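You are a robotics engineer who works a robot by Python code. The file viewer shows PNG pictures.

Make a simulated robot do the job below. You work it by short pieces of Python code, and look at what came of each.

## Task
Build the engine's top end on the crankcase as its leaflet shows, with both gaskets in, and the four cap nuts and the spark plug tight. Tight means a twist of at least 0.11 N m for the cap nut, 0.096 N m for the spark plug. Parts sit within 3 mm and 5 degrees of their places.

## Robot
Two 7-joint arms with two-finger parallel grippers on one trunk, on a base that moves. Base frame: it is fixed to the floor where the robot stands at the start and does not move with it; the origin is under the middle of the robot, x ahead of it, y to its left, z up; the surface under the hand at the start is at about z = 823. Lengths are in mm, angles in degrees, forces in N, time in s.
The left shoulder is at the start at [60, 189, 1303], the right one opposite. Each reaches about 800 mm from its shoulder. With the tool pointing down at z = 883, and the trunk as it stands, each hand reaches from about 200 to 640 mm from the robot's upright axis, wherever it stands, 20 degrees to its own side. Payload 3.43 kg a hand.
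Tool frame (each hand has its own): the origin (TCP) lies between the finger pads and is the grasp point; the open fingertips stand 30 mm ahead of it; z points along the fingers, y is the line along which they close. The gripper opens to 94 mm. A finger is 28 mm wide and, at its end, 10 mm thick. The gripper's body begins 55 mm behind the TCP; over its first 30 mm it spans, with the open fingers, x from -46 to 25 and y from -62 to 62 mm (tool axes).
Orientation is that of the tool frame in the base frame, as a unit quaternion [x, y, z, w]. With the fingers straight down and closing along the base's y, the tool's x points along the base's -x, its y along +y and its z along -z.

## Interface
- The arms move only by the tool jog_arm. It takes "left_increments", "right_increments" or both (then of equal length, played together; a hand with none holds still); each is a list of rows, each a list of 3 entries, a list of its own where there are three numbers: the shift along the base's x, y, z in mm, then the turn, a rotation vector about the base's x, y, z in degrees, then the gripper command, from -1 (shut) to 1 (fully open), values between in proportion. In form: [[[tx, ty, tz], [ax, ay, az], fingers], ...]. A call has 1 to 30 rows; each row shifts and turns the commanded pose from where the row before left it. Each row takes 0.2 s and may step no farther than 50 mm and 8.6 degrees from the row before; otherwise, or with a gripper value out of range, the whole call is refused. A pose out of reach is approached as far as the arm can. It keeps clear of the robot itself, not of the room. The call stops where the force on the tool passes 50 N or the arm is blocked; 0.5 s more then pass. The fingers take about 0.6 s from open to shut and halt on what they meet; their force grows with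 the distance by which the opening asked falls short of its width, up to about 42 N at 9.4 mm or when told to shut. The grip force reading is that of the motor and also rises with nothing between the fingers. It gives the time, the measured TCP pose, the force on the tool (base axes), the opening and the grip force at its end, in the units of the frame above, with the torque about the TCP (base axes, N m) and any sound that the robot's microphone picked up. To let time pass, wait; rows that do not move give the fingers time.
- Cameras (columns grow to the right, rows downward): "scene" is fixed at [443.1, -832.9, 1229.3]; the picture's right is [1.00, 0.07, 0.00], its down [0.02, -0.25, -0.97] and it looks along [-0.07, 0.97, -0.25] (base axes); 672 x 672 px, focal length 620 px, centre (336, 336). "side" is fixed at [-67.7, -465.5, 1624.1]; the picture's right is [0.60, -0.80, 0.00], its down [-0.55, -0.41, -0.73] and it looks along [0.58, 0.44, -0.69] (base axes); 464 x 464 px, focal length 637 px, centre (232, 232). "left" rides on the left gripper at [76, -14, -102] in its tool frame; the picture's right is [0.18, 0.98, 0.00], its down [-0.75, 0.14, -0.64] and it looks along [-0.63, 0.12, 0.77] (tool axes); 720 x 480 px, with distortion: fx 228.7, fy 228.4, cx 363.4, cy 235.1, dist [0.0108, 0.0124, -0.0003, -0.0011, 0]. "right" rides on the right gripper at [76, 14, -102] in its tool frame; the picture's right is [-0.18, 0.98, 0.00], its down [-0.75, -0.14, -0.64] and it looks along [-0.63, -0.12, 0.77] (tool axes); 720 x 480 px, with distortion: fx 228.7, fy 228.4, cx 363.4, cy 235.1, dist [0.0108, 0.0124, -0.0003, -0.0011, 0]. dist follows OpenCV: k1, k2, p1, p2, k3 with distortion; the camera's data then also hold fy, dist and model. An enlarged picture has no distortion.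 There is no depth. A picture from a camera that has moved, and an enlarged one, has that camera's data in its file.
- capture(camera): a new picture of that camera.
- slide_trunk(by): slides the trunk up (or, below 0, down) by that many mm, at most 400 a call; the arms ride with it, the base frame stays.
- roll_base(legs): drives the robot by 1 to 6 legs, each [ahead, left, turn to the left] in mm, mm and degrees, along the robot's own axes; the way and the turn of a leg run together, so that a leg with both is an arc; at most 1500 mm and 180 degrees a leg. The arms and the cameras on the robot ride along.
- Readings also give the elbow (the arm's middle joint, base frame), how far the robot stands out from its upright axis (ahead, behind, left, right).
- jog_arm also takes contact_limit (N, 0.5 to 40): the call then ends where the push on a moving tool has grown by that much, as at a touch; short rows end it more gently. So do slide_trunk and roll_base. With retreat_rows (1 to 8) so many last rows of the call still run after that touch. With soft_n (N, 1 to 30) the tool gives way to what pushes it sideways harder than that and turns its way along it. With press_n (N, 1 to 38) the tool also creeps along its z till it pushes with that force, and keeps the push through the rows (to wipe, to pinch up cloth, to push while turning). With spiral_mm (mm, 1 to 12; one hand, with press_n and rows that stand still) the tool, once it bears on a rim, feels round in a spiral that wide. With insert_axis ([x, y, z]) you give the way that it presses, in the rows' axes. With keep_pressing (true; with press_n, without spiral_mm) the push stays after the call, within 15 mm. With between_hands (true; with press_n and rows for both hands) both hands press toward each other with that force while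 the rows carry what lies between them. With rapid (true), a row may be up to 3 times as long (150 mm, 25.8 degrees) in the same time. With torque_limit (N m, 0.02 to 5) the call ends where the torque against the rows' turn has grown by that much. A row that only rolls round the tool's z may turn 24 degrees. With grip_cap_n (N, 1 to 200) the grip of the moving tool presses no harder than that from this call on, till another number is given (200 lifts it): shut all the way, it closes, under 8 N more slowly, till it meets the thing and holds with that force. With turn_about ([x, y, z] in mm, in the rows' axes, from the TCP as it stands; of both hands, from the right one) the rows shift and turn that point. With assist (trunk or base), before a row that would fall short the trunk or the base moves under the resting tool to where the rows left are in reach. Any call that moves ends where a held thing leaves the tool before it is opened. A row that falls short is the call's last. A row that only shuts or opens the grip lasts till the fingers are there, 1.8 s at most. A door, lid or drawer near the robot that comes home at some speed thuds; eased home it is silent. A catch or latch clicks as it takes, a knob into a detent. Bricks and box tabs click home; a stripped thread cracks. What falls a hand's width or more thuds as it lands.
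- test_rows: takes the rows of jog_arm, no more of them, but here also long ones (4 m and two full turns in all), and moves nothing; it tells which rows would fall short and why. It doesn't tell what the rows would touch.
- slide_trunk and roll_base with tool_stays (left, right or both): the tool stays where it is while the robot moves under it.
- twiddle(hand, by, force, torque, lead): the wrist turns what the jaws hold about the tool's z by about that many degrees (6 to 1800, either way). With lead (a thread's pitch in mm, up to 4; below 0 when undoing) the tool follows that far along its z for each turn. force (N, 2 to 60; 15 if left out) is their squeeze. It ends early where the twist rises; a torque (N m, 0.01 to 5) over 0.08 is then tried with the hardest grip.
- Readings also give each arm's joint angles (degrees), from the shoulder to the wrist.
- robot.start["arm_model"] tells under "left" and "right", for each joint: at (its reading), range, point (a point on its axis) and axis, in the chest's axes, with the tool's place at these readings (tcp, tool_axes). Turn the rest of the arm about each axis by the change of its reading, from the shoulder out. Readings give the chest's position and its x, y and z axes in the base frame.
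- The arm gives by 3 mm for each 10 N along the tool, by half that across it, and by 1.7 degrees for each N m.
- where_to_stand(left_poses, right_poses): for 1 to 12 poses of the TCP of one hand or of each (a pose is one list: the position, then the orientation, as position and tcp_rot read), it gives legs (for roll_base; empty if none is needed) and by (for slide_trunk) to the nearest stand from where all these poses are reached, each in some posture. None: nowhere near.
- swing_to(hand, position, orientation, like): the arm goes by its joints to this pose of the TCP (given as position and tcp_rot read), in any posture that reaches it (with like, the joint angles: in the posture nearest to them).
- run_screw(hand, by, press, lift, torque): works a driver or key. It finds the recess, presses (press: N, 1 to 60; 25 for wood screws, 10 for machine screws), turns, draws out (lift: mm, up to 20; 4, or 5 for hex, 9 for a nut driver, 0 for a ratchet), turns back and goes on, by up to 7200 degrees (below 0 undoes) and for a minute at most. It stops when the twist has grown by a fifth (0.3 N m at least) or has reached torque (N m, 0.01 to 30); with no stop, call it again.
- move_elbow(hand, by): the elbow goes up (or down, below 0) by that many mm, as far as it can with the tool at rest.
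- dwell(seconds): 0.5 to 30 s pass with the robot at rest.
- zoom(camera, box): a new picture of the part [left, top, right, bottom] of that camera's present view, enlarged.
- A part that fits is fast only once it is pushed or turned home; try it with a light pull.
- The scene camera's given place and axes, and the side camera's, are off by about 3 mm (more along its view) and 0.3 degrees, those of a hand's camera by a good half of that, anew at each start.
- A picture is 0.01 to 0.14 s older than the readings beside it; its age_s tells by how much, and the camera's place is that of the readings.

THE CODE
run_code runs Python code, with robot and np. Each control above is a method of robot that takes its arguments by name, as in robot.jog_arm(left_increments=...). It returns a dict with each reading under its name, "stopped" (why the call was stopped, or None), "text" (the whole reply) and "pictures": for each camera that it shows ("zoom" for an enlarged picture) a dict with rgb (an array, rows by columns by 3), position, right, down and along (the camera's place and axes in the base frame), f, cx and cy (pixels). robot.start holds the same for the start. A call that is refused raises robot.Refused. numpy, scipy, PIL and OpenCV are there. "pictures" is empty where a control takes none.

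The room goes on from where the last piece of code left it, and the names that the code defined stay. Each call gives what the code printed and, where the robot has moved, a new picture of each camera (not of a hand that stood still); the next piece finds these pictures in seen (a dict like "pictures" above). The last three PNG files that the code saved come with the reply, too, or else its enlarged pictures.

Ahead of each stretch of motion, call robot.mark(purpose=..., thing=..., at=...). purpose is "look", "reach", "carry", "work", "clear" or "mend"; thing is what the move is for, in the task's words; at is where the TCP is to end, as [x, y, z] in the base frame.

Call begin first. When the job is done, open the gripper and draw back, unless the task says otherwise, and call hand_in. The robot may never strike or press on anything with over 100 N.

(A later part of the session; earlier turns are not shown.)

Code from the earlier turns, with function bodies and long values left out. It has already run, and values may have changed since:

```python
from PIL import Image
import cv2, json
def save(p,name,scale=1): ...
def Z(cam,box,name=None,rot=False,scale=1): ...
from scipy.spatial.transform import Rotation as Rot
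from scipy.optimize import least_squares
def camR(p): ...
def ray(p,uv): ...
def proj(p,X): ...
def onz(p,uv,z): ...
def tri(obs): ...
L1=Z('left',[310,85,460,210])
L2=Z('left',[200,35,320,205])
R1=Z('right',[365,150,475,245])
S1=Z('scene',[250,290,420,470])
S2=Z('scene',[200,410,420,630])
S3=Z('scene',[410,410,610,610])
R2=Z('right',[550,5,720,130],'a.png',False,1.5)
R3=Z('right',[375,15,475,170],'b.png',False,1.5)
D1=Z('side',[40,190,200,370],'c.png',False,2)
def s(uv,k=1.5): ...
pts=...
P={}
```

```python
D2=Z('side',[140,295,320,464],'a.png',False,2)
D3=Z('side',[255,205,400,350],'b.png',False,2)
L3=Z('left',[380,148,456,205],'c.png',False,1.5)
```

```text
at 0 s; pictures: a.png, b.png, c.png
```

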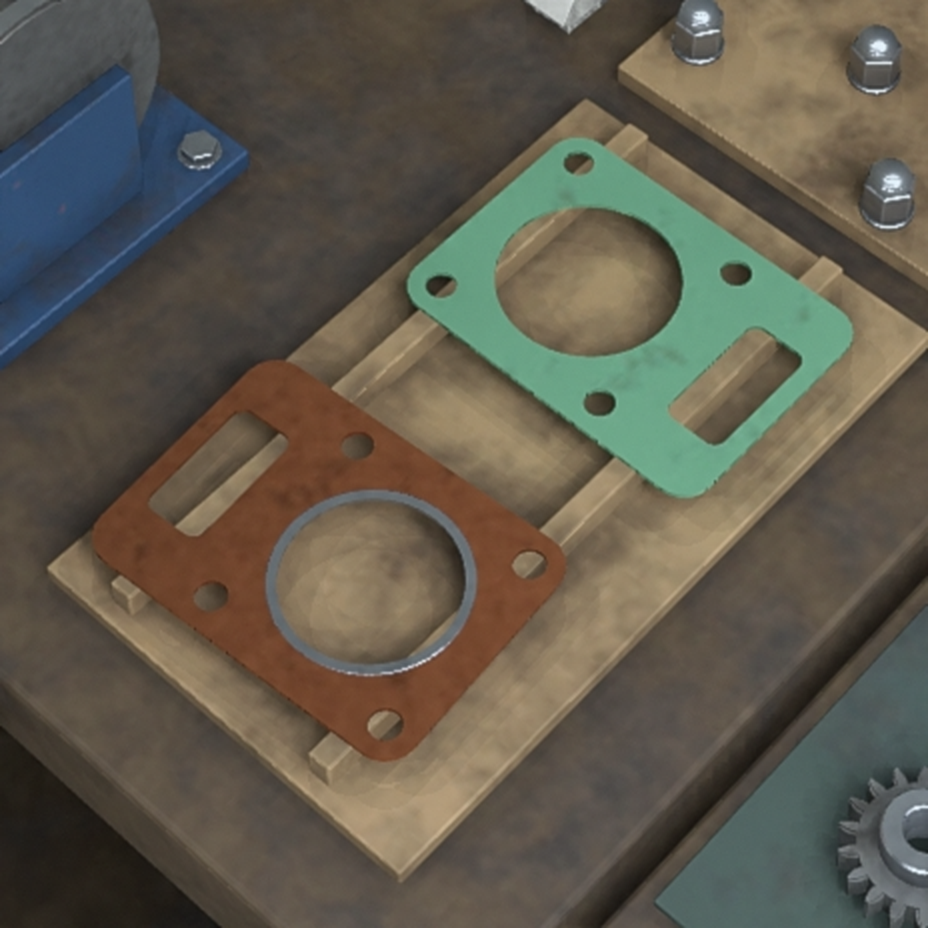

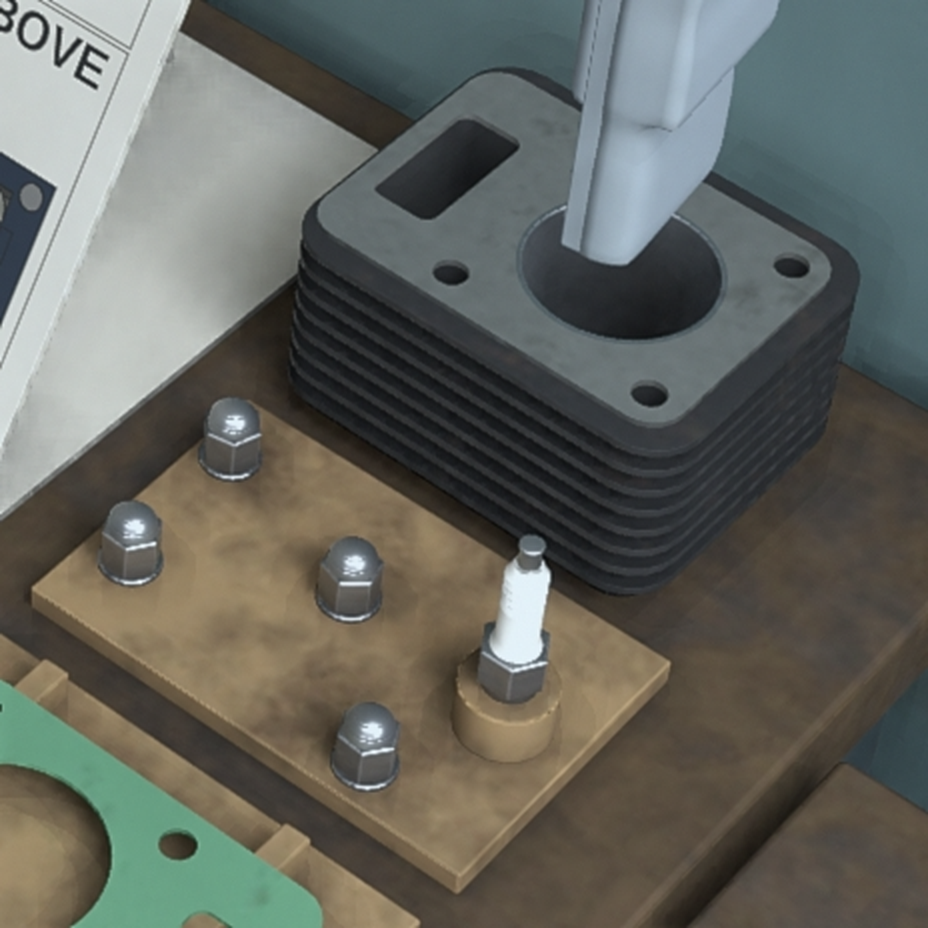

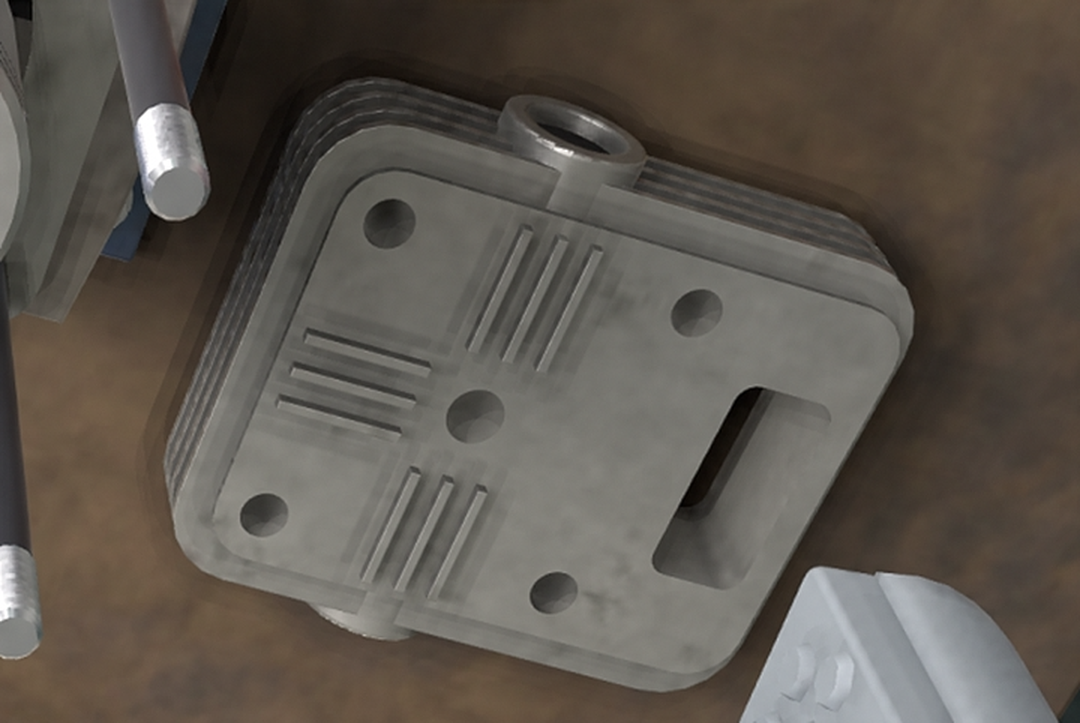

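```python
pts['g1'].append((D2,s((599,403),2))); pts['g2'].append((D2,s((441,285),2))); pts['g3'].append((D2,s((736,272),2))); pts['g4'].append((D2,s((579,162),2)))
pts['c1'].append((D2,s((385,724),2))); pts['c2'].append((D2,s((211,596),2))); pts['c3'].append((D2,s((529,564),2))); pts['c4'].append((D2,s((358,445),2)))
pts['b1'].append((D3,s((649,393),2))); pts['b2'].append((D3,s((451,272),2))); pts['b3'].append((D3,s((792,266),2)))
pts['plugtop'].append((D3,s((532,545),2)))
pts.pop('n1',None)
pts['h2'][0]=(L3,s((698,313))); pts['h3'][0]=(L3,s((264,515))); pts['h4'][0]=(L3,s((553,592))); pts['hc'][0]=(L3,s((475,416)))
def camname(p):
    for k,v in robot.start['pictures'].items():
        if np.allclose(v['position'],p['position']): return k
def corr(p,c):
    q=dict(p); R=Rot.from_rotvec(np.radians(c[3:])).as_matrix()@camR(p).T
    q['position']=np.array(p['position'])+c[:3]; q['right'],q['down'],q['along']=R.T; return q
names=['scene','side','left','right']; keys=list(pts)
sig={'scene':[3,4,3,.3,.3,.3],'side':[3,3,3,.3,.3,.3],'left':[2,2,2,.2,.2,.2],'right':[2,2,2,.2,.2,.2]}
cn={id(p):camname(p) for o in pts.values() for p,_ in o}
def res(x):
    C={n:x[6*i:6*i+6] for i,n in enumerate(names)}; X=dict(zip(keys,x[24:].reshape(-1,3))); r=[]
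    for n in names: r+=list(C[n]/sig[n])
    for k in keys:
        for p,uv in pts[k]:
            r+=list((proj(corr(p,C[cn[id(p)]]),X[k])[0]-uv)/0.8)
    for grp in (['Atop','Btop','Ctop','Dtop'],['g1','g2','g3','g4','c1','c2','c3','c4'],['b1','b2','b3','b4'],['h2','h3','h4','hc'],['Abase','Cbase']):
        z=np.array([X[k][2] for k in grp]); r+=list((z-z.mean())/0.2)
    r+=list((X['Atop']-X['Abase'])[:2]/0.2)+list((X['Ctop']-X['Cbase'])[:2]/0.2)
    return np.array(r)
x0=np.r_[np.zeros(24),np.array([tri(pts[k])[0] for k in keys]).ravel()]
sol=least_squares(res,x0); print(np.sqrt(np.mean(sol.fun**2)))
C0={n:sol.x[6*i:6*i+6] for i,n in enumerate(names)}; P=dict(zip(keys,sol.x[24:].reshape(-1,3)))
for n in names: print(n,C0[n])
for k in keys: print(k,P[k])
from PIL import ImageDraw
def ortho(p,c,yaw,z,half=(70,70),k=6,name=None,step=10):
    # picture right = local y, picture down = local x
    a=np.radians(yaw); ex=np.array([np.cos(a),np.sin(a),0]); ey=np.array([-np.sin(a),np.cos(a),0])
    xs=np.arange(-half[0]*k,half[0]*k+1)/k; ys=np.arange(-half[1]*k,half[1]*k+1)/k
    G=np.array([c[0],c[1],z])+xs[:,None,None]*ex+ys[None,:,None]*ey
    uv=proj(p,G.reshape(-1,3)).reshape(len(xs),len(ys),2).astype(np.float32)
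    im=cv2.remap(p['rgb'],uv[...,0],uv[...,1],cv2.INTER_CUBIC)
    if name:
        I=Image.fromarray(im); d=ImageDraw.Draw(I,'RGBA')
        for t in range(-(half[0]//step)*step,half[0]+1,step):
            d.line([(0,(t+half[0])*k),(I.width,(t+half[0])*k)],fill=(0,255,255,70)); d.text((2,(t+half[0])*k),str(t),fill=(255,255,0))
        for t in range(-(half[1]//step)*step,half[1]+1,step):
            d.line([((t+half[1])*k,0),((t+half[1])*k,I.height)],fill=(0,255,255,70)); d.text(((t+half[1])*k,2),str(t),fill=(255,255,0))
        I.save(name)
    return im
def sq(a,b,c,d):
    # a: -x-y, b: -x+y, c:+x-y, d:+x+y
    ce=(a+b+c+d)/4; ex=(c+d-a-b)/2; ey=(b+d-a-c)/2
    return ce,np.degrees((np.arctan2(ex[1],ex[0])+np.arctan2(-ey[0],ey[1]))/2),np.linalg.norm(ex),np.linalg.norm(ey)
ST=sq(*[P[k] for k in ['Atop','Btop','Ctop','Dtop']]);GG=sq(*[P['g%d'%i] for i in (1,2,3,4)]);CG=sq(*[P['c%d'%i] for i in (1,2,3,4)]);BB=sq(*[P['b%d'%i] for i in (1,2,3,4)])
HH=sq(P['h2']+P['h3']-P['h4'],P['h2'],P['h3'],P['h4'])
for q in (ST,GG,CG,BB,HH): print(q)
_=ortho(corr(R1,C0['right']),BB[0],BB[1],BB[0][2],(60,80),name='a.png')
_=ortho(corr(L3,C0['left']),HH[0],HH[1],HH[0][2],(60,80),name='b.png')
_=ortho(corr(R3,C0['right']),GG[0],GG[1],GG[0][2],(60,80),name='c.png')
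```

```text
0.497277676786995
scene [-0.41  5.32 -5.6   0.   -0.02 -0.1 ]
side [-0.6  -0.67  2.79  0.09  0.25  0.15]
left [-1.11 -0.25  1.27 -0.02 -0.07 -0.13]
right [ 1.55 -0.78 -0.02  0.13  0.05  0.02]
Atop [ 320.12   56.17 1036.53]
Btop [ 325.9   118.07 1036.5 ]
Ctop [ 381.75   50.53 1036.54]
Dtop [ 387.5   112.13 1036.58]
Abase [320.13  56.06 923.83]
Cbase [381.79  50.45 923.88]
piston [353.12  84.23 979.88]
g1 [ 389.79 -161.6   837.43]
g2 [395.48 -99.92 837.48]
g3 [ 451.46 -167.17  837.51]
g4 [ 457.26 -105.69  837.52]
c1 [ 273.22 -175.17  837.52]
c2 [ 274.97 -113.21  837.49]
c3 [ 335.13 -177.04  837.5 ]
c4 [ 337.1  -115.13  837.43]
b1 [ 605.32 -202.31  885.87]
b2 [ 612.43 -140.83  885.92]
b3 [ 666.8  -209.53  885.91]
b4 [ 673.91 -148.    885.88]
h2 [401.89 254.45 853.51]
h3 [457.3  186.31 853.62]
h4 [463.45 247.84 853.58]
hc [429.54 220.28 853.63]
plugtop [ 536.87 -207.5   895.16]
(array([ 353.82,   84.22, 1036.54]), np.float64(-5.35281566154889), np.float64(61.88875868023087), np.float64(62.022230590255425))
(array([ 423.49, -133.59,  837.49]), np.float64(-5.288068210640643), np.float64(61.987989693263174), np.float64(61.84730223411915))
(array([ 305.1 , -145.14,  837.49]), np.float64(-1.7344523703980488), np.float64(62.0468792101476), np.float64(61.96544665473219))
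(array([ 639.61, -175.17,  885.89]), np.float64(-6.633336741016094), np.float64(61.896527680278695), np.float64(61.91284455025539))
(array([429.59, 220.38, 853.57]), np.float64(-5.918191029456883), np.float64(61.917348184442105), np.float64(61.842045414288485))
at 0 s; pictures: a.png, b.png, c.png
```

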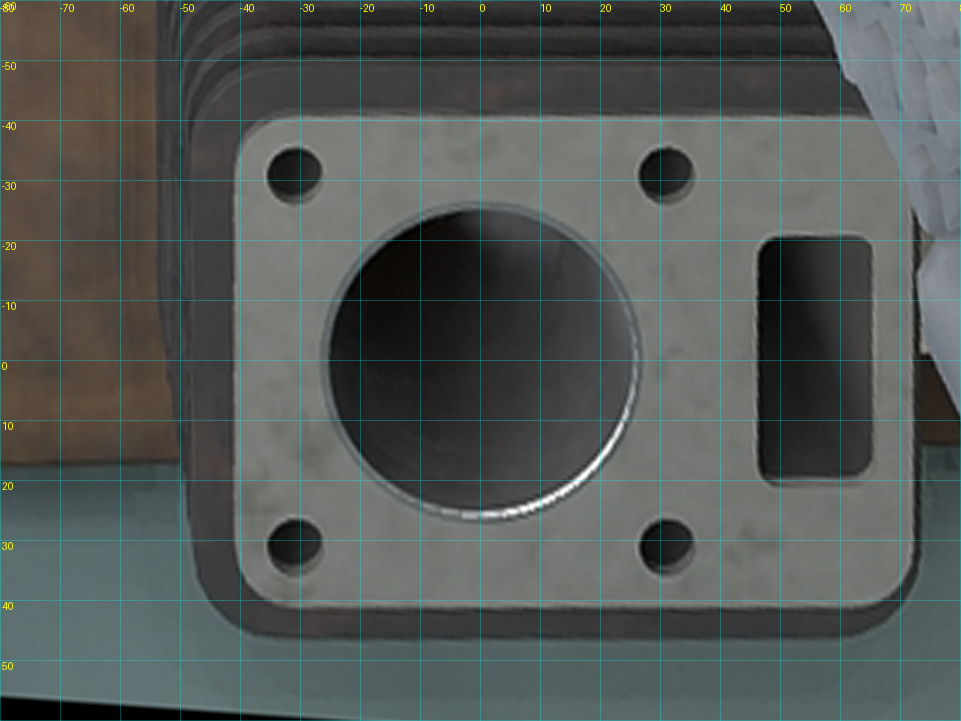

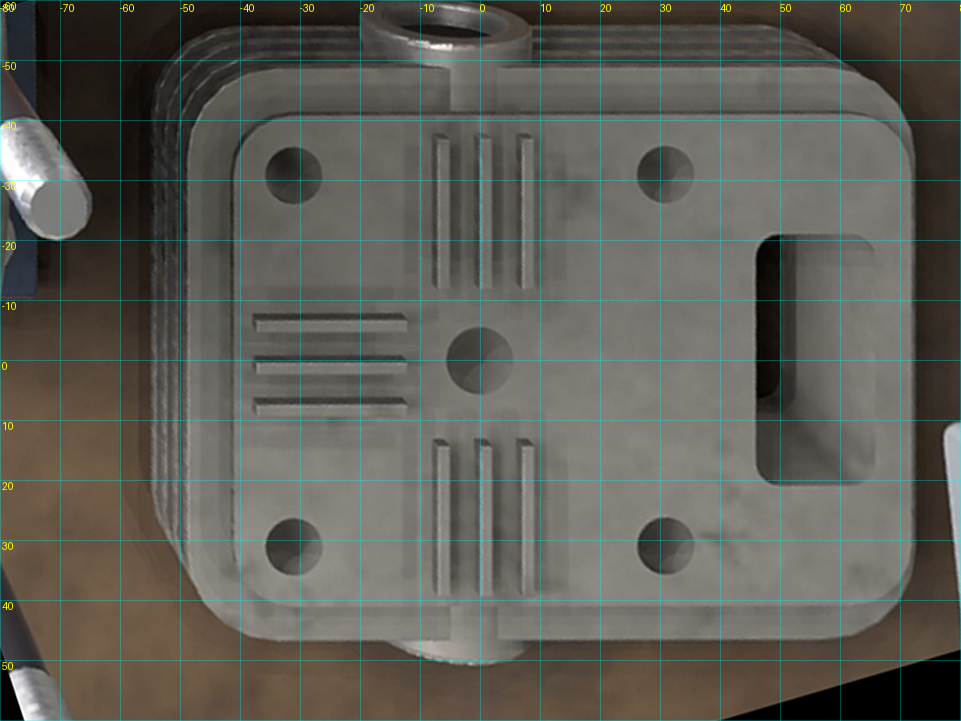

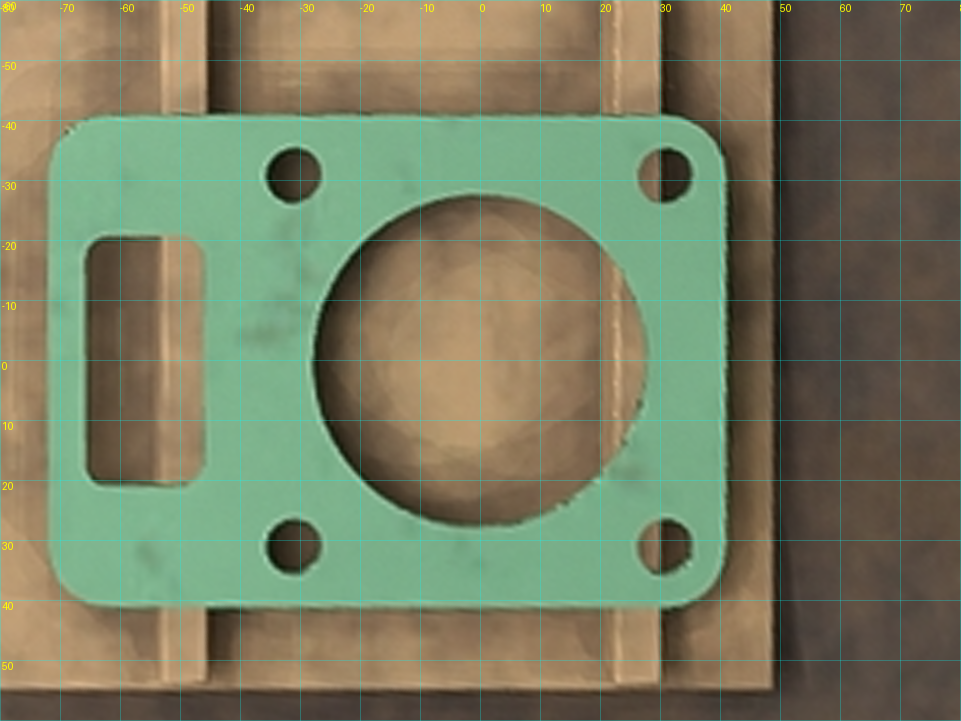

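```python
S4=Z('scene',[400,240,620,520],'a.png',False,1.5)
D4=Z('side',[205,70,405,270],'b.png',False,2)
S5=Z('scene',[170,0,350,180],'c.png',False,1.5)
```

```text
at 0 s; pictures: a.png, b.png, c.png
```

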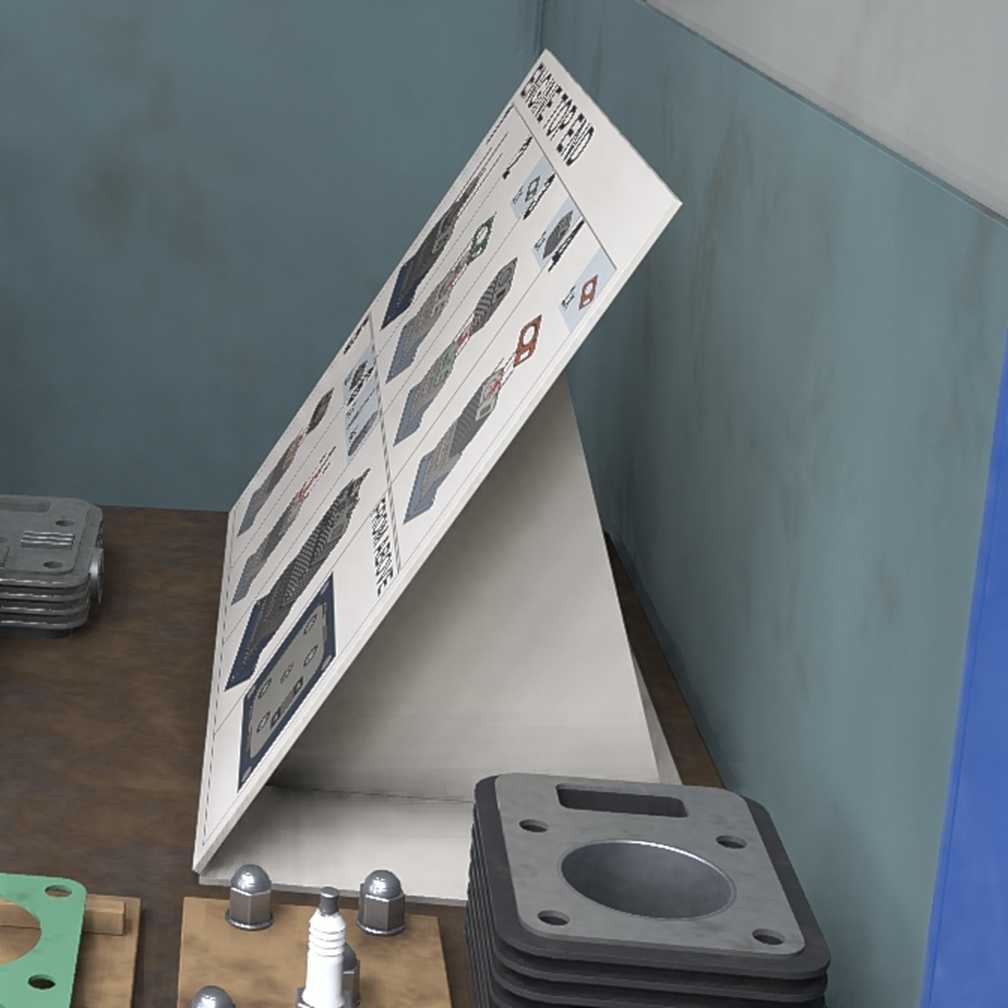

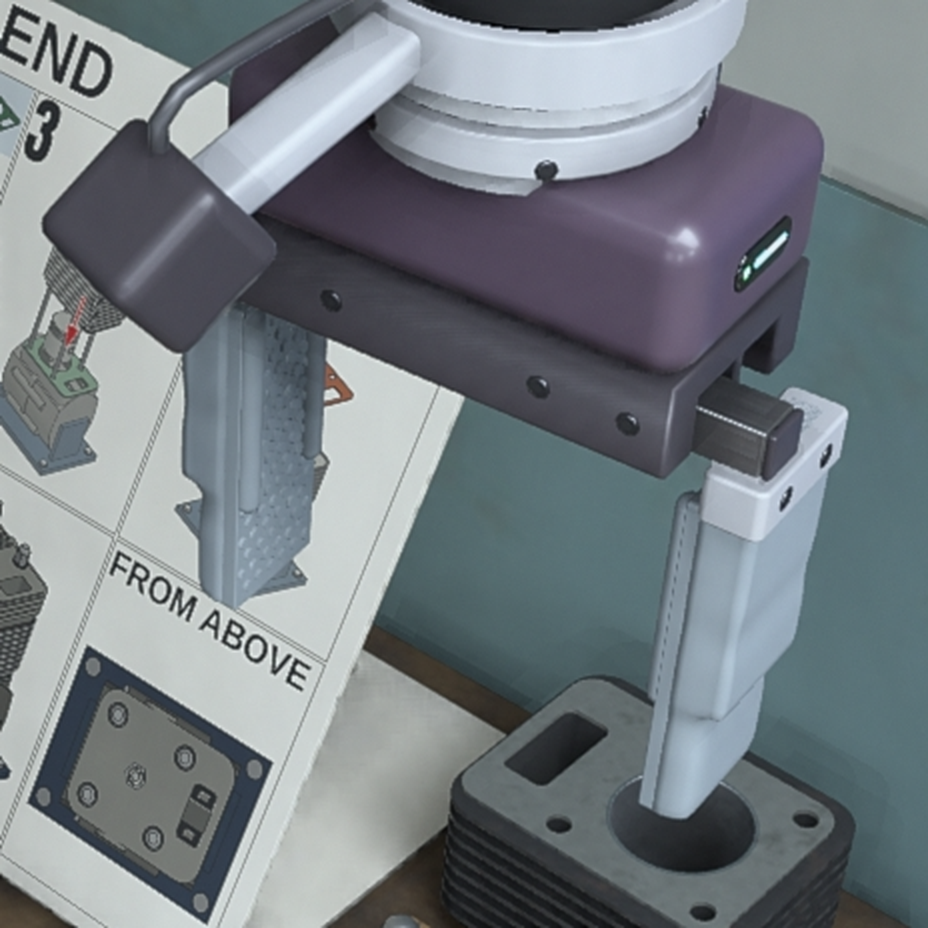

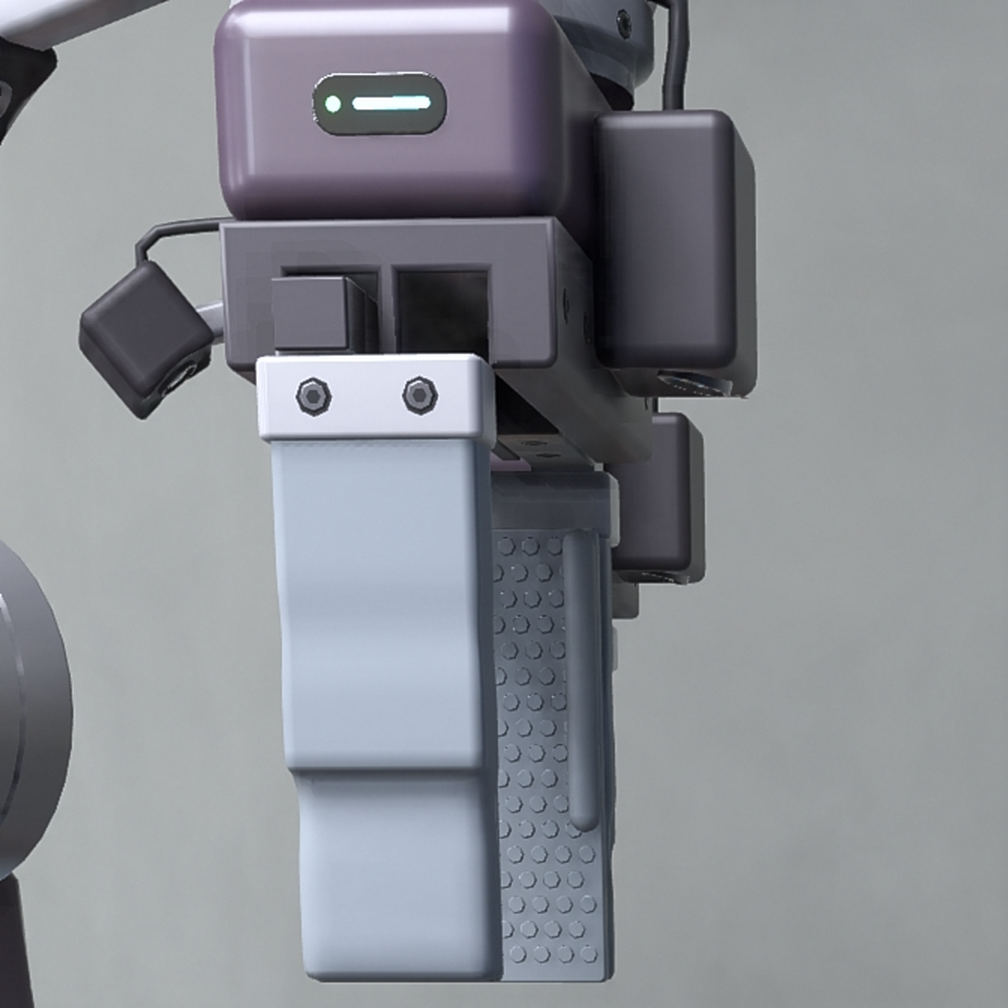

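```python
sp=robot.start['pictures']
cs=lambda p:corr(p,C0['scene']); cd=lambda p:corr(p,C0['side']); cl=lambda p:corr(p,C0['left']); cr=lambda p:corr(p,C0['right'])
tf=tri([(cs(S4),s((545,50))),(cd(sp['side']),(137.5,32.5))]);print('top far',tf)
bn=tri([(cs(S4),s((193,866))),(cd(sp['side']),(250.5,287)),(cl(sp['left']),(297,184.5))]);print('bot near',bn)
print('top near',onz(cs(S4),s((678,203)),tf[0][2]))
print('bot far',onz(cd(sp['side']),(94,178),bn[0][2]))
# nut board
print('board corner',tri([(cs(S3),s((38,710))),(cd(D3),s((458,877),2)),(cr(R1),s((289,130)))]))
print('board corner',tri([(cs(S3),s((458,741))),(cd(D3),s((669,662),2)),(cr(R1),s((296,378)))]))
print('board corner',tri([(cs(S3),s((56,400))),(cd(D3),s((33,589),2))]))
N={}
N['n1']=tri([(cs(S3),s((96,548))),(cd(D3),s((369,727),2)),(cr(R1),s((410,180)))])
N['n2']=tri([(cs(S3),s((150,377))),(cd(D3),s((133,526),2))])
N['n3']=tri([(cs(S3),s((334,386))),(cd(D3),s((234,422),2))])
N['n4']=tri([(cd(D3),s((353,561),2)),(cr(R1),s((517,283)))])
for k in N: print(k,N[k])
print('gasket board',tri([(cs(S2),s((933,637))),(cr(R3),s((358,680)))]),tri([(cs(S2),s((23,552))),(cd(D2),s((401,870),2)),(cr(R3),s((342,73)))]))
print('table corner',tri([(cs(sp['scene']),(168,552)),(cl(sp['left']),(190,7))]))
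def Rt(yaw,tilt=0):
    # yaw 0: tool x=-X,y=+Y,z=-Z ; tilt about tool y
    return Rot.from_euler('z',yaw,degrees=True)*Rot.from_quat([0,1,0,0])*Rot.from_euler('y',tilt,degrees=True)
def pose(p,R): return [list(map(float,p)),list(map(float,R.as_quat()))]
try:
    print(robot.where_to_stand(right_poses=[pose([643,-141,900],Rt(-6.6)),pose([643,-141,1000],Rt(-6.6)),pose([351,50,1130],Rt(174.6)),pose([351,50,1000],Rt(174.6))])['text'])
except Exception as e: print(e)
```

```text
top far (array([ 705.03,  337.79, 1083.96]), array([0.04, 0.04]))
bot near (array([508.71, -62.88, 826.78]), array([0.53, 2.77, 2.32]))
top near [ 657.63  -81.9  1083.96]
bot far [559.09 356.69 826.78]
board corner (array([ 490.9 , -222.45,  824.97]), array([0.36, 1.11, 0.91]))
board corner (array([ 579.68, -230.92,  827.07]), array([0.46, 0.29, 0.19]))
board corner (array([503.21, -88.78, 827.48]), array([0.03, 0.03]))
n1 (array([ 505.09, -187.38,  843.51]), array([0.33, 0.32, 0.35]))
n2 (array([ 525.08, -104.14,  842.79]), array([0.22, 0.22]))
n3 (array([ 570.94, -104.88,  842.49]), array([0.08, 0.08]))
n4 (array([ 546.54, -156.28,  845.08]), array([0.11, 0.11]))
gasket board (array([ 475.38, -221.06,  825.  ]), array([0.42, 0.42])) (array([ 247.66, -199.95,  825.56]), array([0.33, 0.4 , 0.08]))
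table corner (array([ 215.7 , -233.44,  817.74]), array([1.2, 1.2]))
a pose must be a list of 7 entries
at 0 s; pictures: none, as the robot has not moved
```

```python
def pose(p,R): return list(map(float,p))+list(map(float,R.as_quat()))
rp=[pose([643,-141,900],Rt(-6.6)),pose([643,-151,1000],Rt(-6.6)),pose([351,50,1130],Rt(174.6)),pose([351,50,1000],Rt(174.6)),
    pose([420,-170,860],Rt(-95,0)),pose([351,50,950],Rt(-95,0)),pose([571,-105,865],Rt(0))]
print(robot.where_to_stand(right_poses=rp)['text'])
lp=[pose([437,289,860],Rt(-6)),pose([347,15,1080],Rt(-185))]
print(robot.where_to_stand(right_poses=rp,left_poses=lp)['text'])
# body in tool frame
st=robot.start
def T(st,h): return np.array(st[h+'_position'],float),Rot.from_quat(st[h+'_tcp_rot'])
def totool(st,h,X):
    p,R=T(st,h); return R.inv().apply(np.array(X)-p)
p,R=T(st,'right')
for nm,a,b in [('rail corner',(D4,s((666,478),2)),(S5,s((226,372)))),('tip near',(D4,s((668,818),2)),(S5,s((308,980)))),('step',(D4,s((716,720),2)),(S5,s((290,770))))]:
    X,r=tri([(cd(a[0]),a[1]),(cs(b[0]),b[1])]); print(nm,totool(st,'right',X),r)
for uv in [(176,347),(552,316)]:
    o,d=ray(sp['right'],uv); o=totool(st,'right',o); d=R.inv().apply(d); print(o+d*(21-o[0])/d[0])
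Z('right',[170,140,560,400],'a.png',False,1.5);
```

```text
legs: [[-75.0, -75.0, 0.0], [0.0, 0.0, 60.0]]
by: -100.0
legs: None
by: None
rail corner [ 22.25 -46.75 -54.75] [0.96 0.96]
tip near [ 12.72 -53.91  30.27] [0.38 0.38]
step [ 12.63 -59.89   1.1 ] [0.29 0.29]
[ 21.   -48.76 -72.26]
[ 21.    48.01 -73.45]
at 0 s; pictures: scene, side, a.png
```

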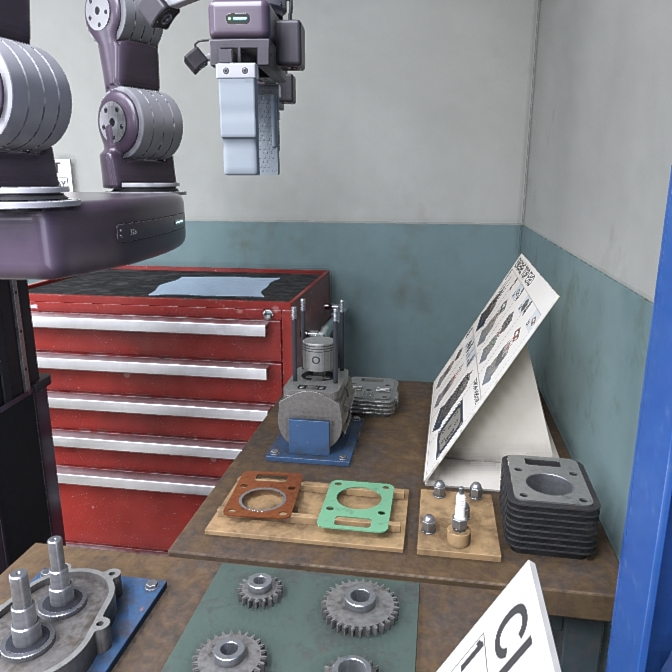

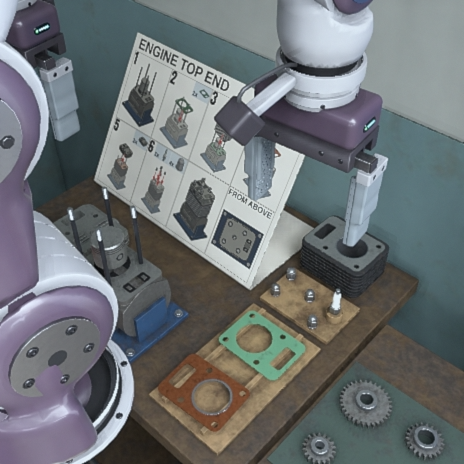

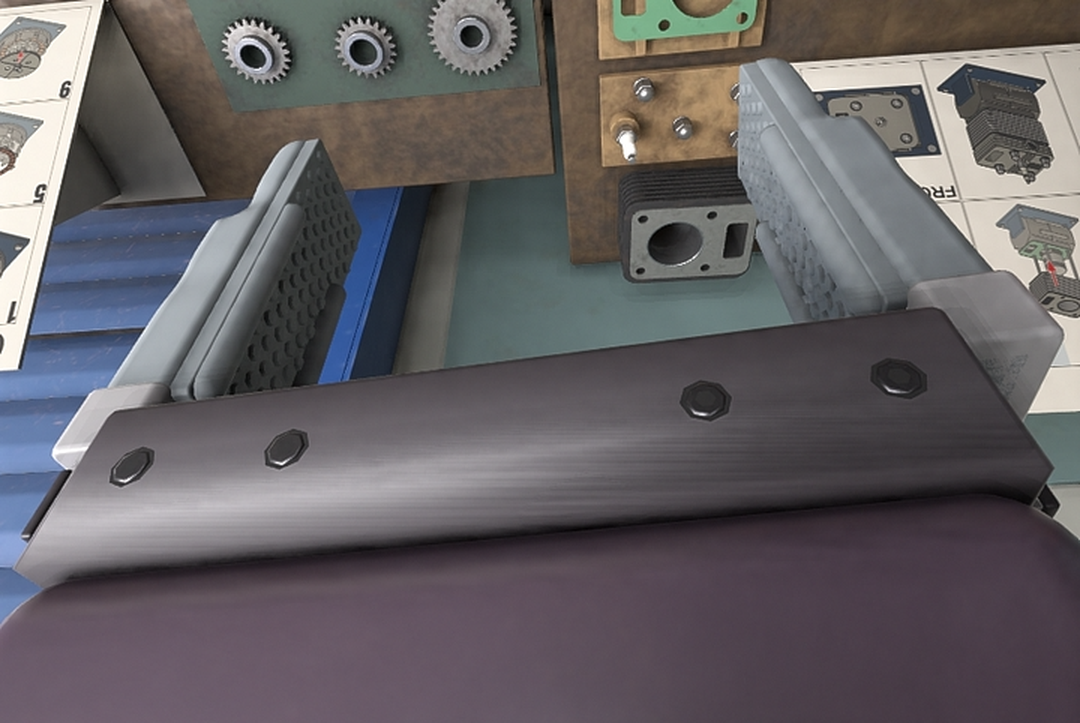

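```python
Z('left',[170,0,520,140],'a.png',False,1.5);
Z('right',[200,0,520,100],'b.png',False,1.5);
Z('scene',[0,260,410,672],'c.png',False,1.2);
AM=robot.start['arm_model']
def fk(h,q):
    m=AM[h]; Rr=np.eye(3); t=np.zeros(3); out=[]
    for i in range(7):
        a=np.array(m['axis'][i]); a/=np.linalg.norm(a); p=np.array(m['point'][i])
        out.append(Rr@p+t)
        Ri=Rot.from_rotvec(a*np.radians(q[i]-m['at'][i])).as_matrix()
        t=Rr@(p-Ri@p)+t; Rr=Rr@Ri
    return Rr@np.array(m['tcp'])+t, Rr@np.array(m['tool_axes']).T, np.array(out)
def ik(h,p,R,chest=(0,0,1303),hd=0,q0=None):
    Rc=Rot.from_euler('z',hd,degrees=True).as_matrix()
    pl=Rc.T@(np.array(p,float)-chest); Rl=Rc.T@R.as_matrix()
    lo,hi=np.array(AM[h]['range']).T; q0=np.clip(np.array(AM[h]['at'] if q0 is None else q0,float),lo+1,hi-1)
    def f(q):
        a,b,_=fk(h,q); return np.r_[a-pl,200*Rot.from_matrix(b@Rl.T).as_rotvec(),0.002*(q-q0)]
    r=least_squares(f,q0,bounds=(lo+1,hi-1)); return r.x,np.linalg.norm(r.fun[:6])
for chest,hd in [((0,0,1303),0),((45,0,1303),0),((0,0,1303),15)]:
    print(chest,hd)
    for p,y,j7 in [([643.5,-141,900],-6.6,0),([640,-150,980],-6.6,0),([351,50,1130],174.6,-130),([351,50,1000],174.6,-130),([420,-170,860],-95,100),([351,50,950],-95,130),([571,-105,865],0,0)]:
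        q0=list(AM['right']['at']); q0[6]=j7
        print(p,y,*ik('right',p,Rt(y),chest,hd,q0))
```

```text
(0, 0, 1303) 0
[643.5, -141, 900] -6.6 [ -4.65 105.06 -12.38  29.07   0.03  54.    11.23] 19.495817340815773
[640, -150, 980] -6.6 [ -3.79  89.94 -12.38  45.77   0.03  54.    10.37] 11.084741569915673
[351, 50, 1130] 174.6 [ -39.25   24.97   17.13  104.61    0.06   33.3  -135.4 ] 4.9888669923626055e-05
[351, 50, 1000] 174.6 [ -39.26   42.14   23.9    97.26    0.12   16.7  -135.45] 6.48257331072233e-05
[420, -170, 860] -95 [-2.93 65.66 25.47 83.83  0.25  5.07 97.68] 9.276543348961723e-05
[351, 50, 950] -95 [-39.27  50.44  24.76  92.41   0.16  12.39 134.12] 9.44162485231058e-05
[571, -105, 865] 0 [-9.27 93.19 -0.21 46.22  0.04 40.82  9.24] 0.0004297873308073281
(45, 0, 1303) 0
[643.5, -141, 900] -6.6 [-5.03 92.95 -2.88 42.07  0.03 47.88 11.61] 0.0005672324914019872
[640, -150, 980] -6.6 [-4.11 75.46  1.73 56.06  0.03 46.77 10.69] 0.00030104557616075377
[351, 50, 1130] 174.6 [ -44.01   19.44   19.96  111.31    0.07   29.29 -130.65] 6.123277968959833e-05
[351, 50, 1000] 174.6 [ -44.03   37.44   28.29  102.88    0.17   11.4  -130.75] 8.283079883613161e-05
[420, -170, 860] -95 [-3.35 61.01 32.29 89.66 -0.45 -2.93 98.79] 0.0001076050028586447
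[351, 50, 950] -95 [-44.03  46.11  29.48  97.67   0.29   6.74 138.74] 0.00015482090665975255
[571, -105, 865] 0 [-10.15  81.62   8.4   61.86   0.05  28.14  10.1 ] 0.00019695272415886132
(0, 0, 1303) 15
[643.5, -141, 900] -6.6 [12.26 91.62 -2.05 43.9   0.02 46.56  9.32] 0.0005092271212259738
[640, -150, 980] -6.6 [13.21 74.64  2.24 57.17  0.02 45.97  8.37] 0.0002856427020446531
[351, 50, 1130] 174.6 [ -26.48   16.86   21.27  114.39    0.07   27.48 -133.18] 4.622433470097585e-05
[351, 50, 1000] 174.6 [ -26.49   35.28   30.46  105.34    0.2     8.93 -133.31] 7.701092912797803e-05
[420, -170, 860] -95 [15.61 60.79 32.67 89.89 -0.22 -3.31 94.61] 0.00014248606728443024
[351, 50, 950] -95 [-26.5   44.18  31.79  99.95   0.44   4.09 136.06] 0.00015163916072753243
[571, -105, 865] 0 [ 7.44 80.6   9.25 63.25  0.04 26.93  7.53] 0.00018131622244313262
at 0 s; pictures: a.png, b.png, c.png
```

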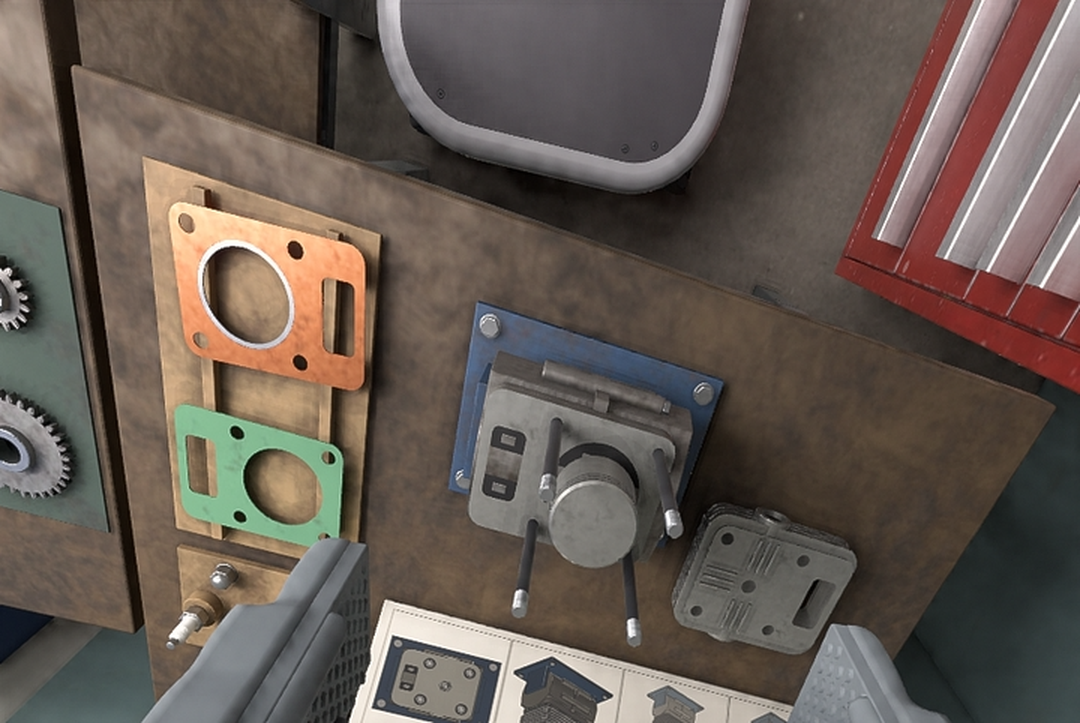

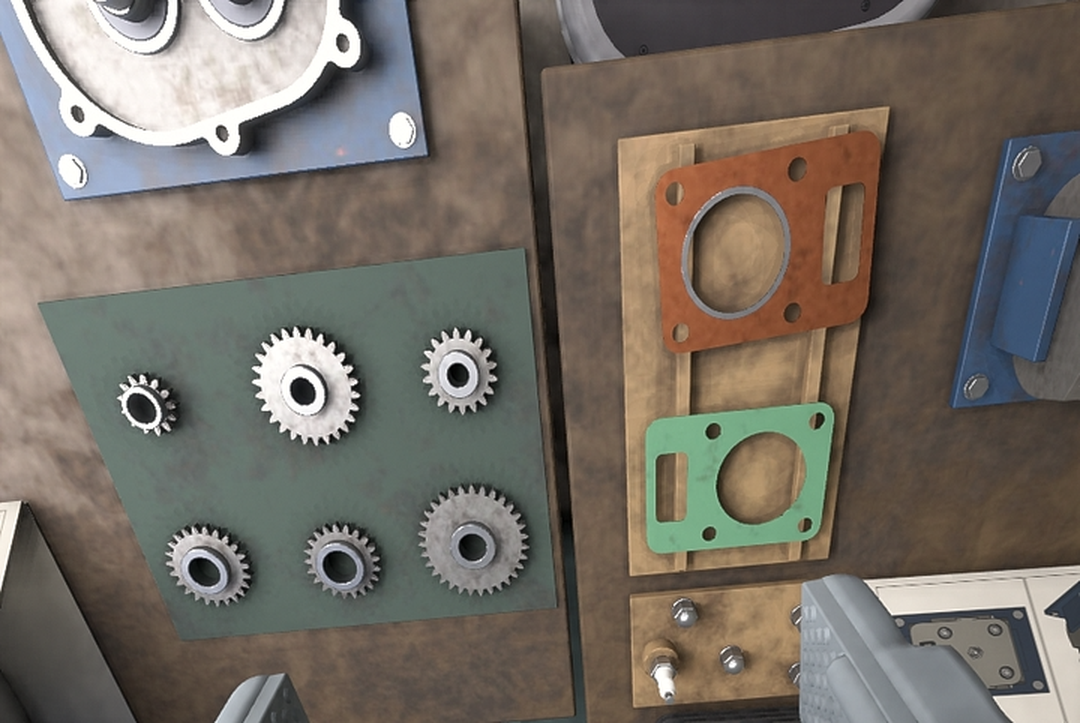

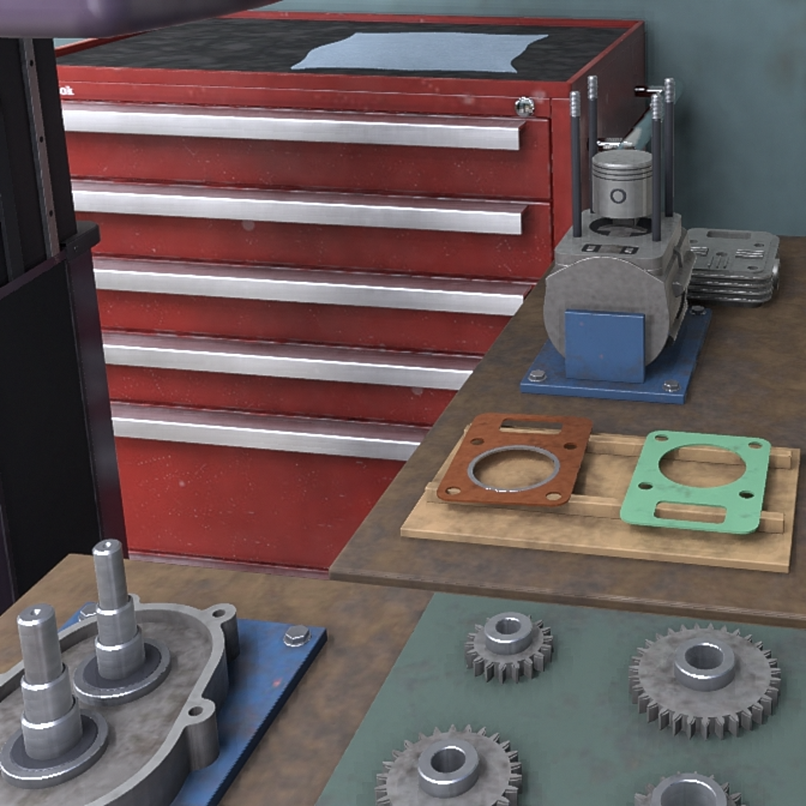

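```python
La=Z('left',[260,0,440,100],'a.png',False,1.5);
Lb=Z('left',[170,0,520,140]); Rb=Z('right',[200,0,520,100])
print('screw',tri([(cl(Lb),s((441,93))),(cr(Rb),s((643,49)))]),tri([(cl(Lb),s((626,149))),(cr(Rb),s((865,6)))]))
for uv in [(377,0),(385,70),(410,115),(450,150),(540,172),(630,193),(690,170),(725,110),(750,0)]:
    print(uv,onz(cl(Lb),s(uv),220))
for uv in [(372,162),(420,162),(430,175),(755,287),(780,297),(375,38),(337,20)]:
    print('floor',uv,onz(cl(Lb),s(uv),0))
for uv in [(75,66),(1053,403),(320,0),(320,140)]:
    print('top',uv,onz(cl(Lb),s(uv),822))
```

```text
screw (array([ 177.65, -126.23,  247.37]), array([0.37, 0.37])) (array([187.06,  92.34, 243.89]), array([0.6, 0.6]))
(377, 0) [ 113.52 -203.86  220.  ]
(385, 70) [ 168.84 -195.27  220.  ]
(410, 115) [ 202.83 -166.09  220.  ]
(450, 150) [ 226.15 -117.55  220.  ]
(540, 172) [226.77  -6.97 220.  ]
(630, 193) [226.45 106.82 220.  ]
(690, 170) [191.13 174.89 220.  ]
(725, 110) [130.31 200.99 220.  ]
(750, 0) [ 38.44 201.26 220.  ]
floor (372, 162) [ 265.49 -262.37    0.  ]
floor (420, 162) [ 252.68 -193.27    0.  ]
floor (430, 175) [ 264.94 -178.31    0.  ]
floor (755, 287) [310.8  338.95   0.  ]
floor (780, 297) [316.45 383.04   0.  ]
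floor (375, 38) [ 133.53 -256.7     0.  ]
floor (337, 20) [ 125.43 -306.35    0.  ]
top (75, 66) [ 214.45 -229.64  822.  ]
top (1053, 403) [271.38 394.76 822.  ]
top (320, 0) [164.46 -96.71 822.  ]
top (320, 140) [221.56 -99.98 822.  ]
at 0 s; pictures: a.png
```

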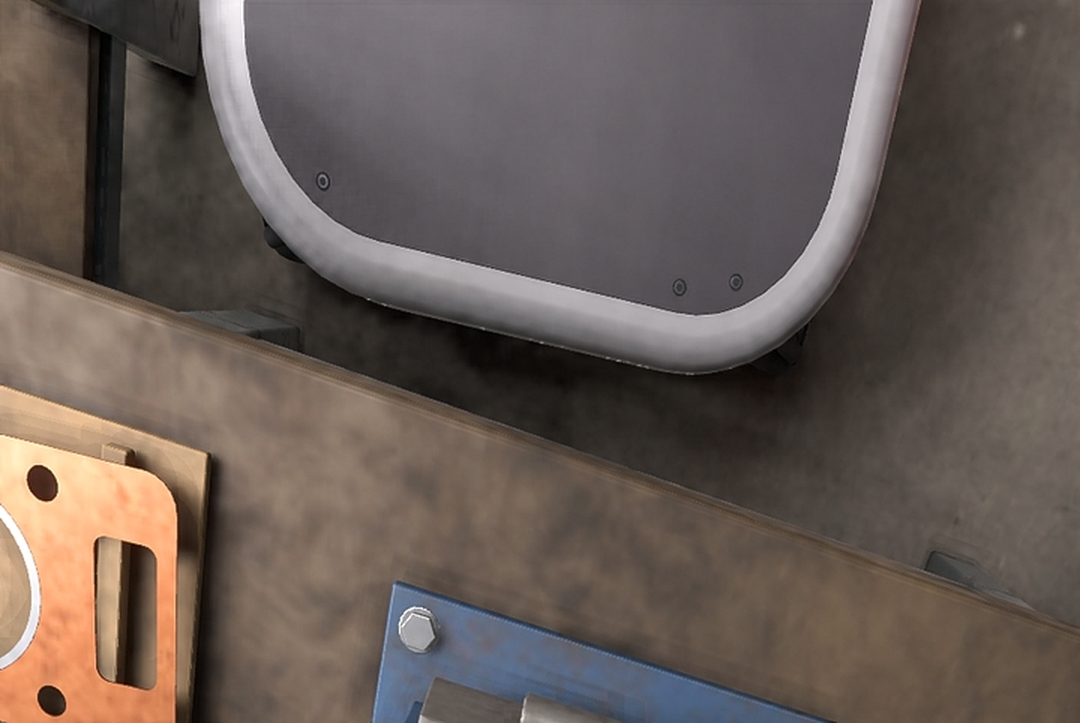

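```python
from scipy.ndimage import gaussian_filter1d
from scipy.spatial.transform import Slerp
def G(w): return float(np.clip(2*w/94-1,-1,1))
def loc(fr,x,y,z):
    a=np.radians(fr[1]); return np.array([fr[0][0]+x*np.cos(a)-y*np.sin(a),fr[0][1]+x*np.sin(a)+y*np.cos(a),z])
def yawtilt(R):
    x=R.apply([0,1,0]); yaw=np.degrees(np.arctan2(-x[0],x[1])); return yaw,np.degrees((Rt(yaw).inv()*R).as_rotvec())
def plan(start,wps,v=40,w=7.5,n=None,rnd=20,ease=2.0):
    Ps=[np.array(start[0],float)]+[np.array(a,float) for a,_ in wps]; Rs=[start[1]]+[b for _,b in wps]
    cost=[max(np.linalg.norm(Ps[i+1]-Ps[i])/v,np.degrees((Rs[i+1]*Rs[i].inv()).magnitude())/w,1e-3) for i in range(len(wps))]
    S=np.r_[0,np.cumsum(cost)]; tot=S[-1]; M=600; ss=np.linspace(0,tot,M)
    Pd=np.stack([np.interp(ss,S,[p[k] for p in Ps]) for k in range(3)],1)
    if rnd and len(wps)>1:
        sg=rnd/v/tot*M; pad=int(4*sg)+1
        if pad<M-1:
            ext=np.r_[2*Pd[0]-Pd[pad:0:-1],Pd,2*Pd[-1]-Pd[-2:-pad-2:-1]]
            Pd=gaussian_filter1d(ext,sg,axis=0)[pad:-pad]
    sl=Slerp(S,Rot.concatenate(Rs))
    if n is None: n=max(1,int(np.ceil(tot+ease)))
    t=(np.arange(n)+.5); vel=np.minimum(1,np.minimum(t,n-t)/max(ease,.5)); u=np.r_[0,np.cumsum(vel)]/vel.sum()*tot
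    u=np.clip(u,0,tot)
    Pp=np.stack([np.interp(u,ss,Pd[:,k]) for k in range(3)],1); Pp[0]=Ps[0];Pp[-1]=Ps[-1]; Rr=sl(u)
    return [((Pp[i+1]-Pp[i]),np.degrees((Rr[i+1]*Rr[i].inv()).as_rotvec())) for i in range(n)]
def rows(pl,g):
    gs=g if isinstance(g,(list,tuple,np.ndarray)) else [g]*len(pl)
    return [[list(map(float,a)),list(map(float,b)),float(c)] for (a,b),c in zip(pl,gs)]
last=robot.start
def cur(h): return T(last,h)
def show(r,hs=('right',)):
    global last
    last=r
    print('t',r['time_s'],'stopped:',r['stopped'])
    for h in hs:
        p,R=T(r,h); y,t=yawtilt(R)
        print(h,p,'yaw %.2f'%y,'tilt',t,'F',r[h+'_wrist_force'],'Tq',r[h+'_ft_torque'],'gap',r[h+'_finger_gap'],'grip',r[h+'_finger_force'],'q',r[h+'_joint angles'])
TILT=28
Rg=Rt(GG[1]-90,TILT); tipg=loc(GG,0,-25,834.7); pg=tipg-30*Rg.apply([0,0,1])
Rp=Rt(ST[1]-90,TILT); pp=loc(ST,0,-25,930)-30*Rp.apply([0,0,1])
ch=(0,8,1303)
for nm,h,p,R,q0 in [('gasket',"right",pg,Rg,[0,60,30,80,-60,30,120]),('gasket up',"right",pg+[0,0,60],Rg,[0,60,30,80,60,30,60]),('over',"right",pp+[0,0,130],Rp,[-30,40,30,90,40,30,100]),('down',"right",pp,Rp,[-30,40,30,90,40,30,100]),
   ('barrel','right',[643.5,-141,900],Rt(-6.6),None),('copper','right',[305,-130,862],Rt(88.3),[0,60,30,80,0,0,-80]),
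   ('head','left',[437,289,856],Rt(-6),None),('head up','left',[347,15,1090],Rt(-185),[-40,20,20,100,0,30,-150])]:
    print(nm,p,*ik(h,p,R,ch,13,q0))
```

```text
gasket [ 419.89 -172.51  861.19] [ 31.88  75.75  11.99  96.53 -95.62 -27.29 171.  ] 0.000611417907125125
gasket up [ 419.89 -172.51  921.19] [31.84 44.33 51.17 78.5  66.09 29.95 11.83] 0.00022008407063615733
over [ 350.17   45.31 1086.49] [-11.88 -10.5   72.79  94.62  72.38  25.21  52.78] 0.00038199035394336287
down [350.17  45.31 956.49] [-11.89   8.26  94.    64.62  94.17  24.02  28.88] 0.0006152583816557121
barrel [643.5, -141, 900] [10.76 94.09 -3.58 40.54  0.02 48.98  8.83] 0.0006238012014507799
copper [305, -130, 862] [  4.05  54.1   47.62 100.45  -0.05 -22.13 -79.31] 6.942137491391914e-05
head [437, 289, 856] [ -1.83  76.72  12.45  72.98  -0.06  17.89 -17.11] 0.00024832424184748574
head up [347, 15, 1090] [ -42.9    28.04   23.81   99.09    0.01   29.1  -155.11] 1.5275497699969083e-05
at 0 s; pictures: none, as the robot has not moved
```

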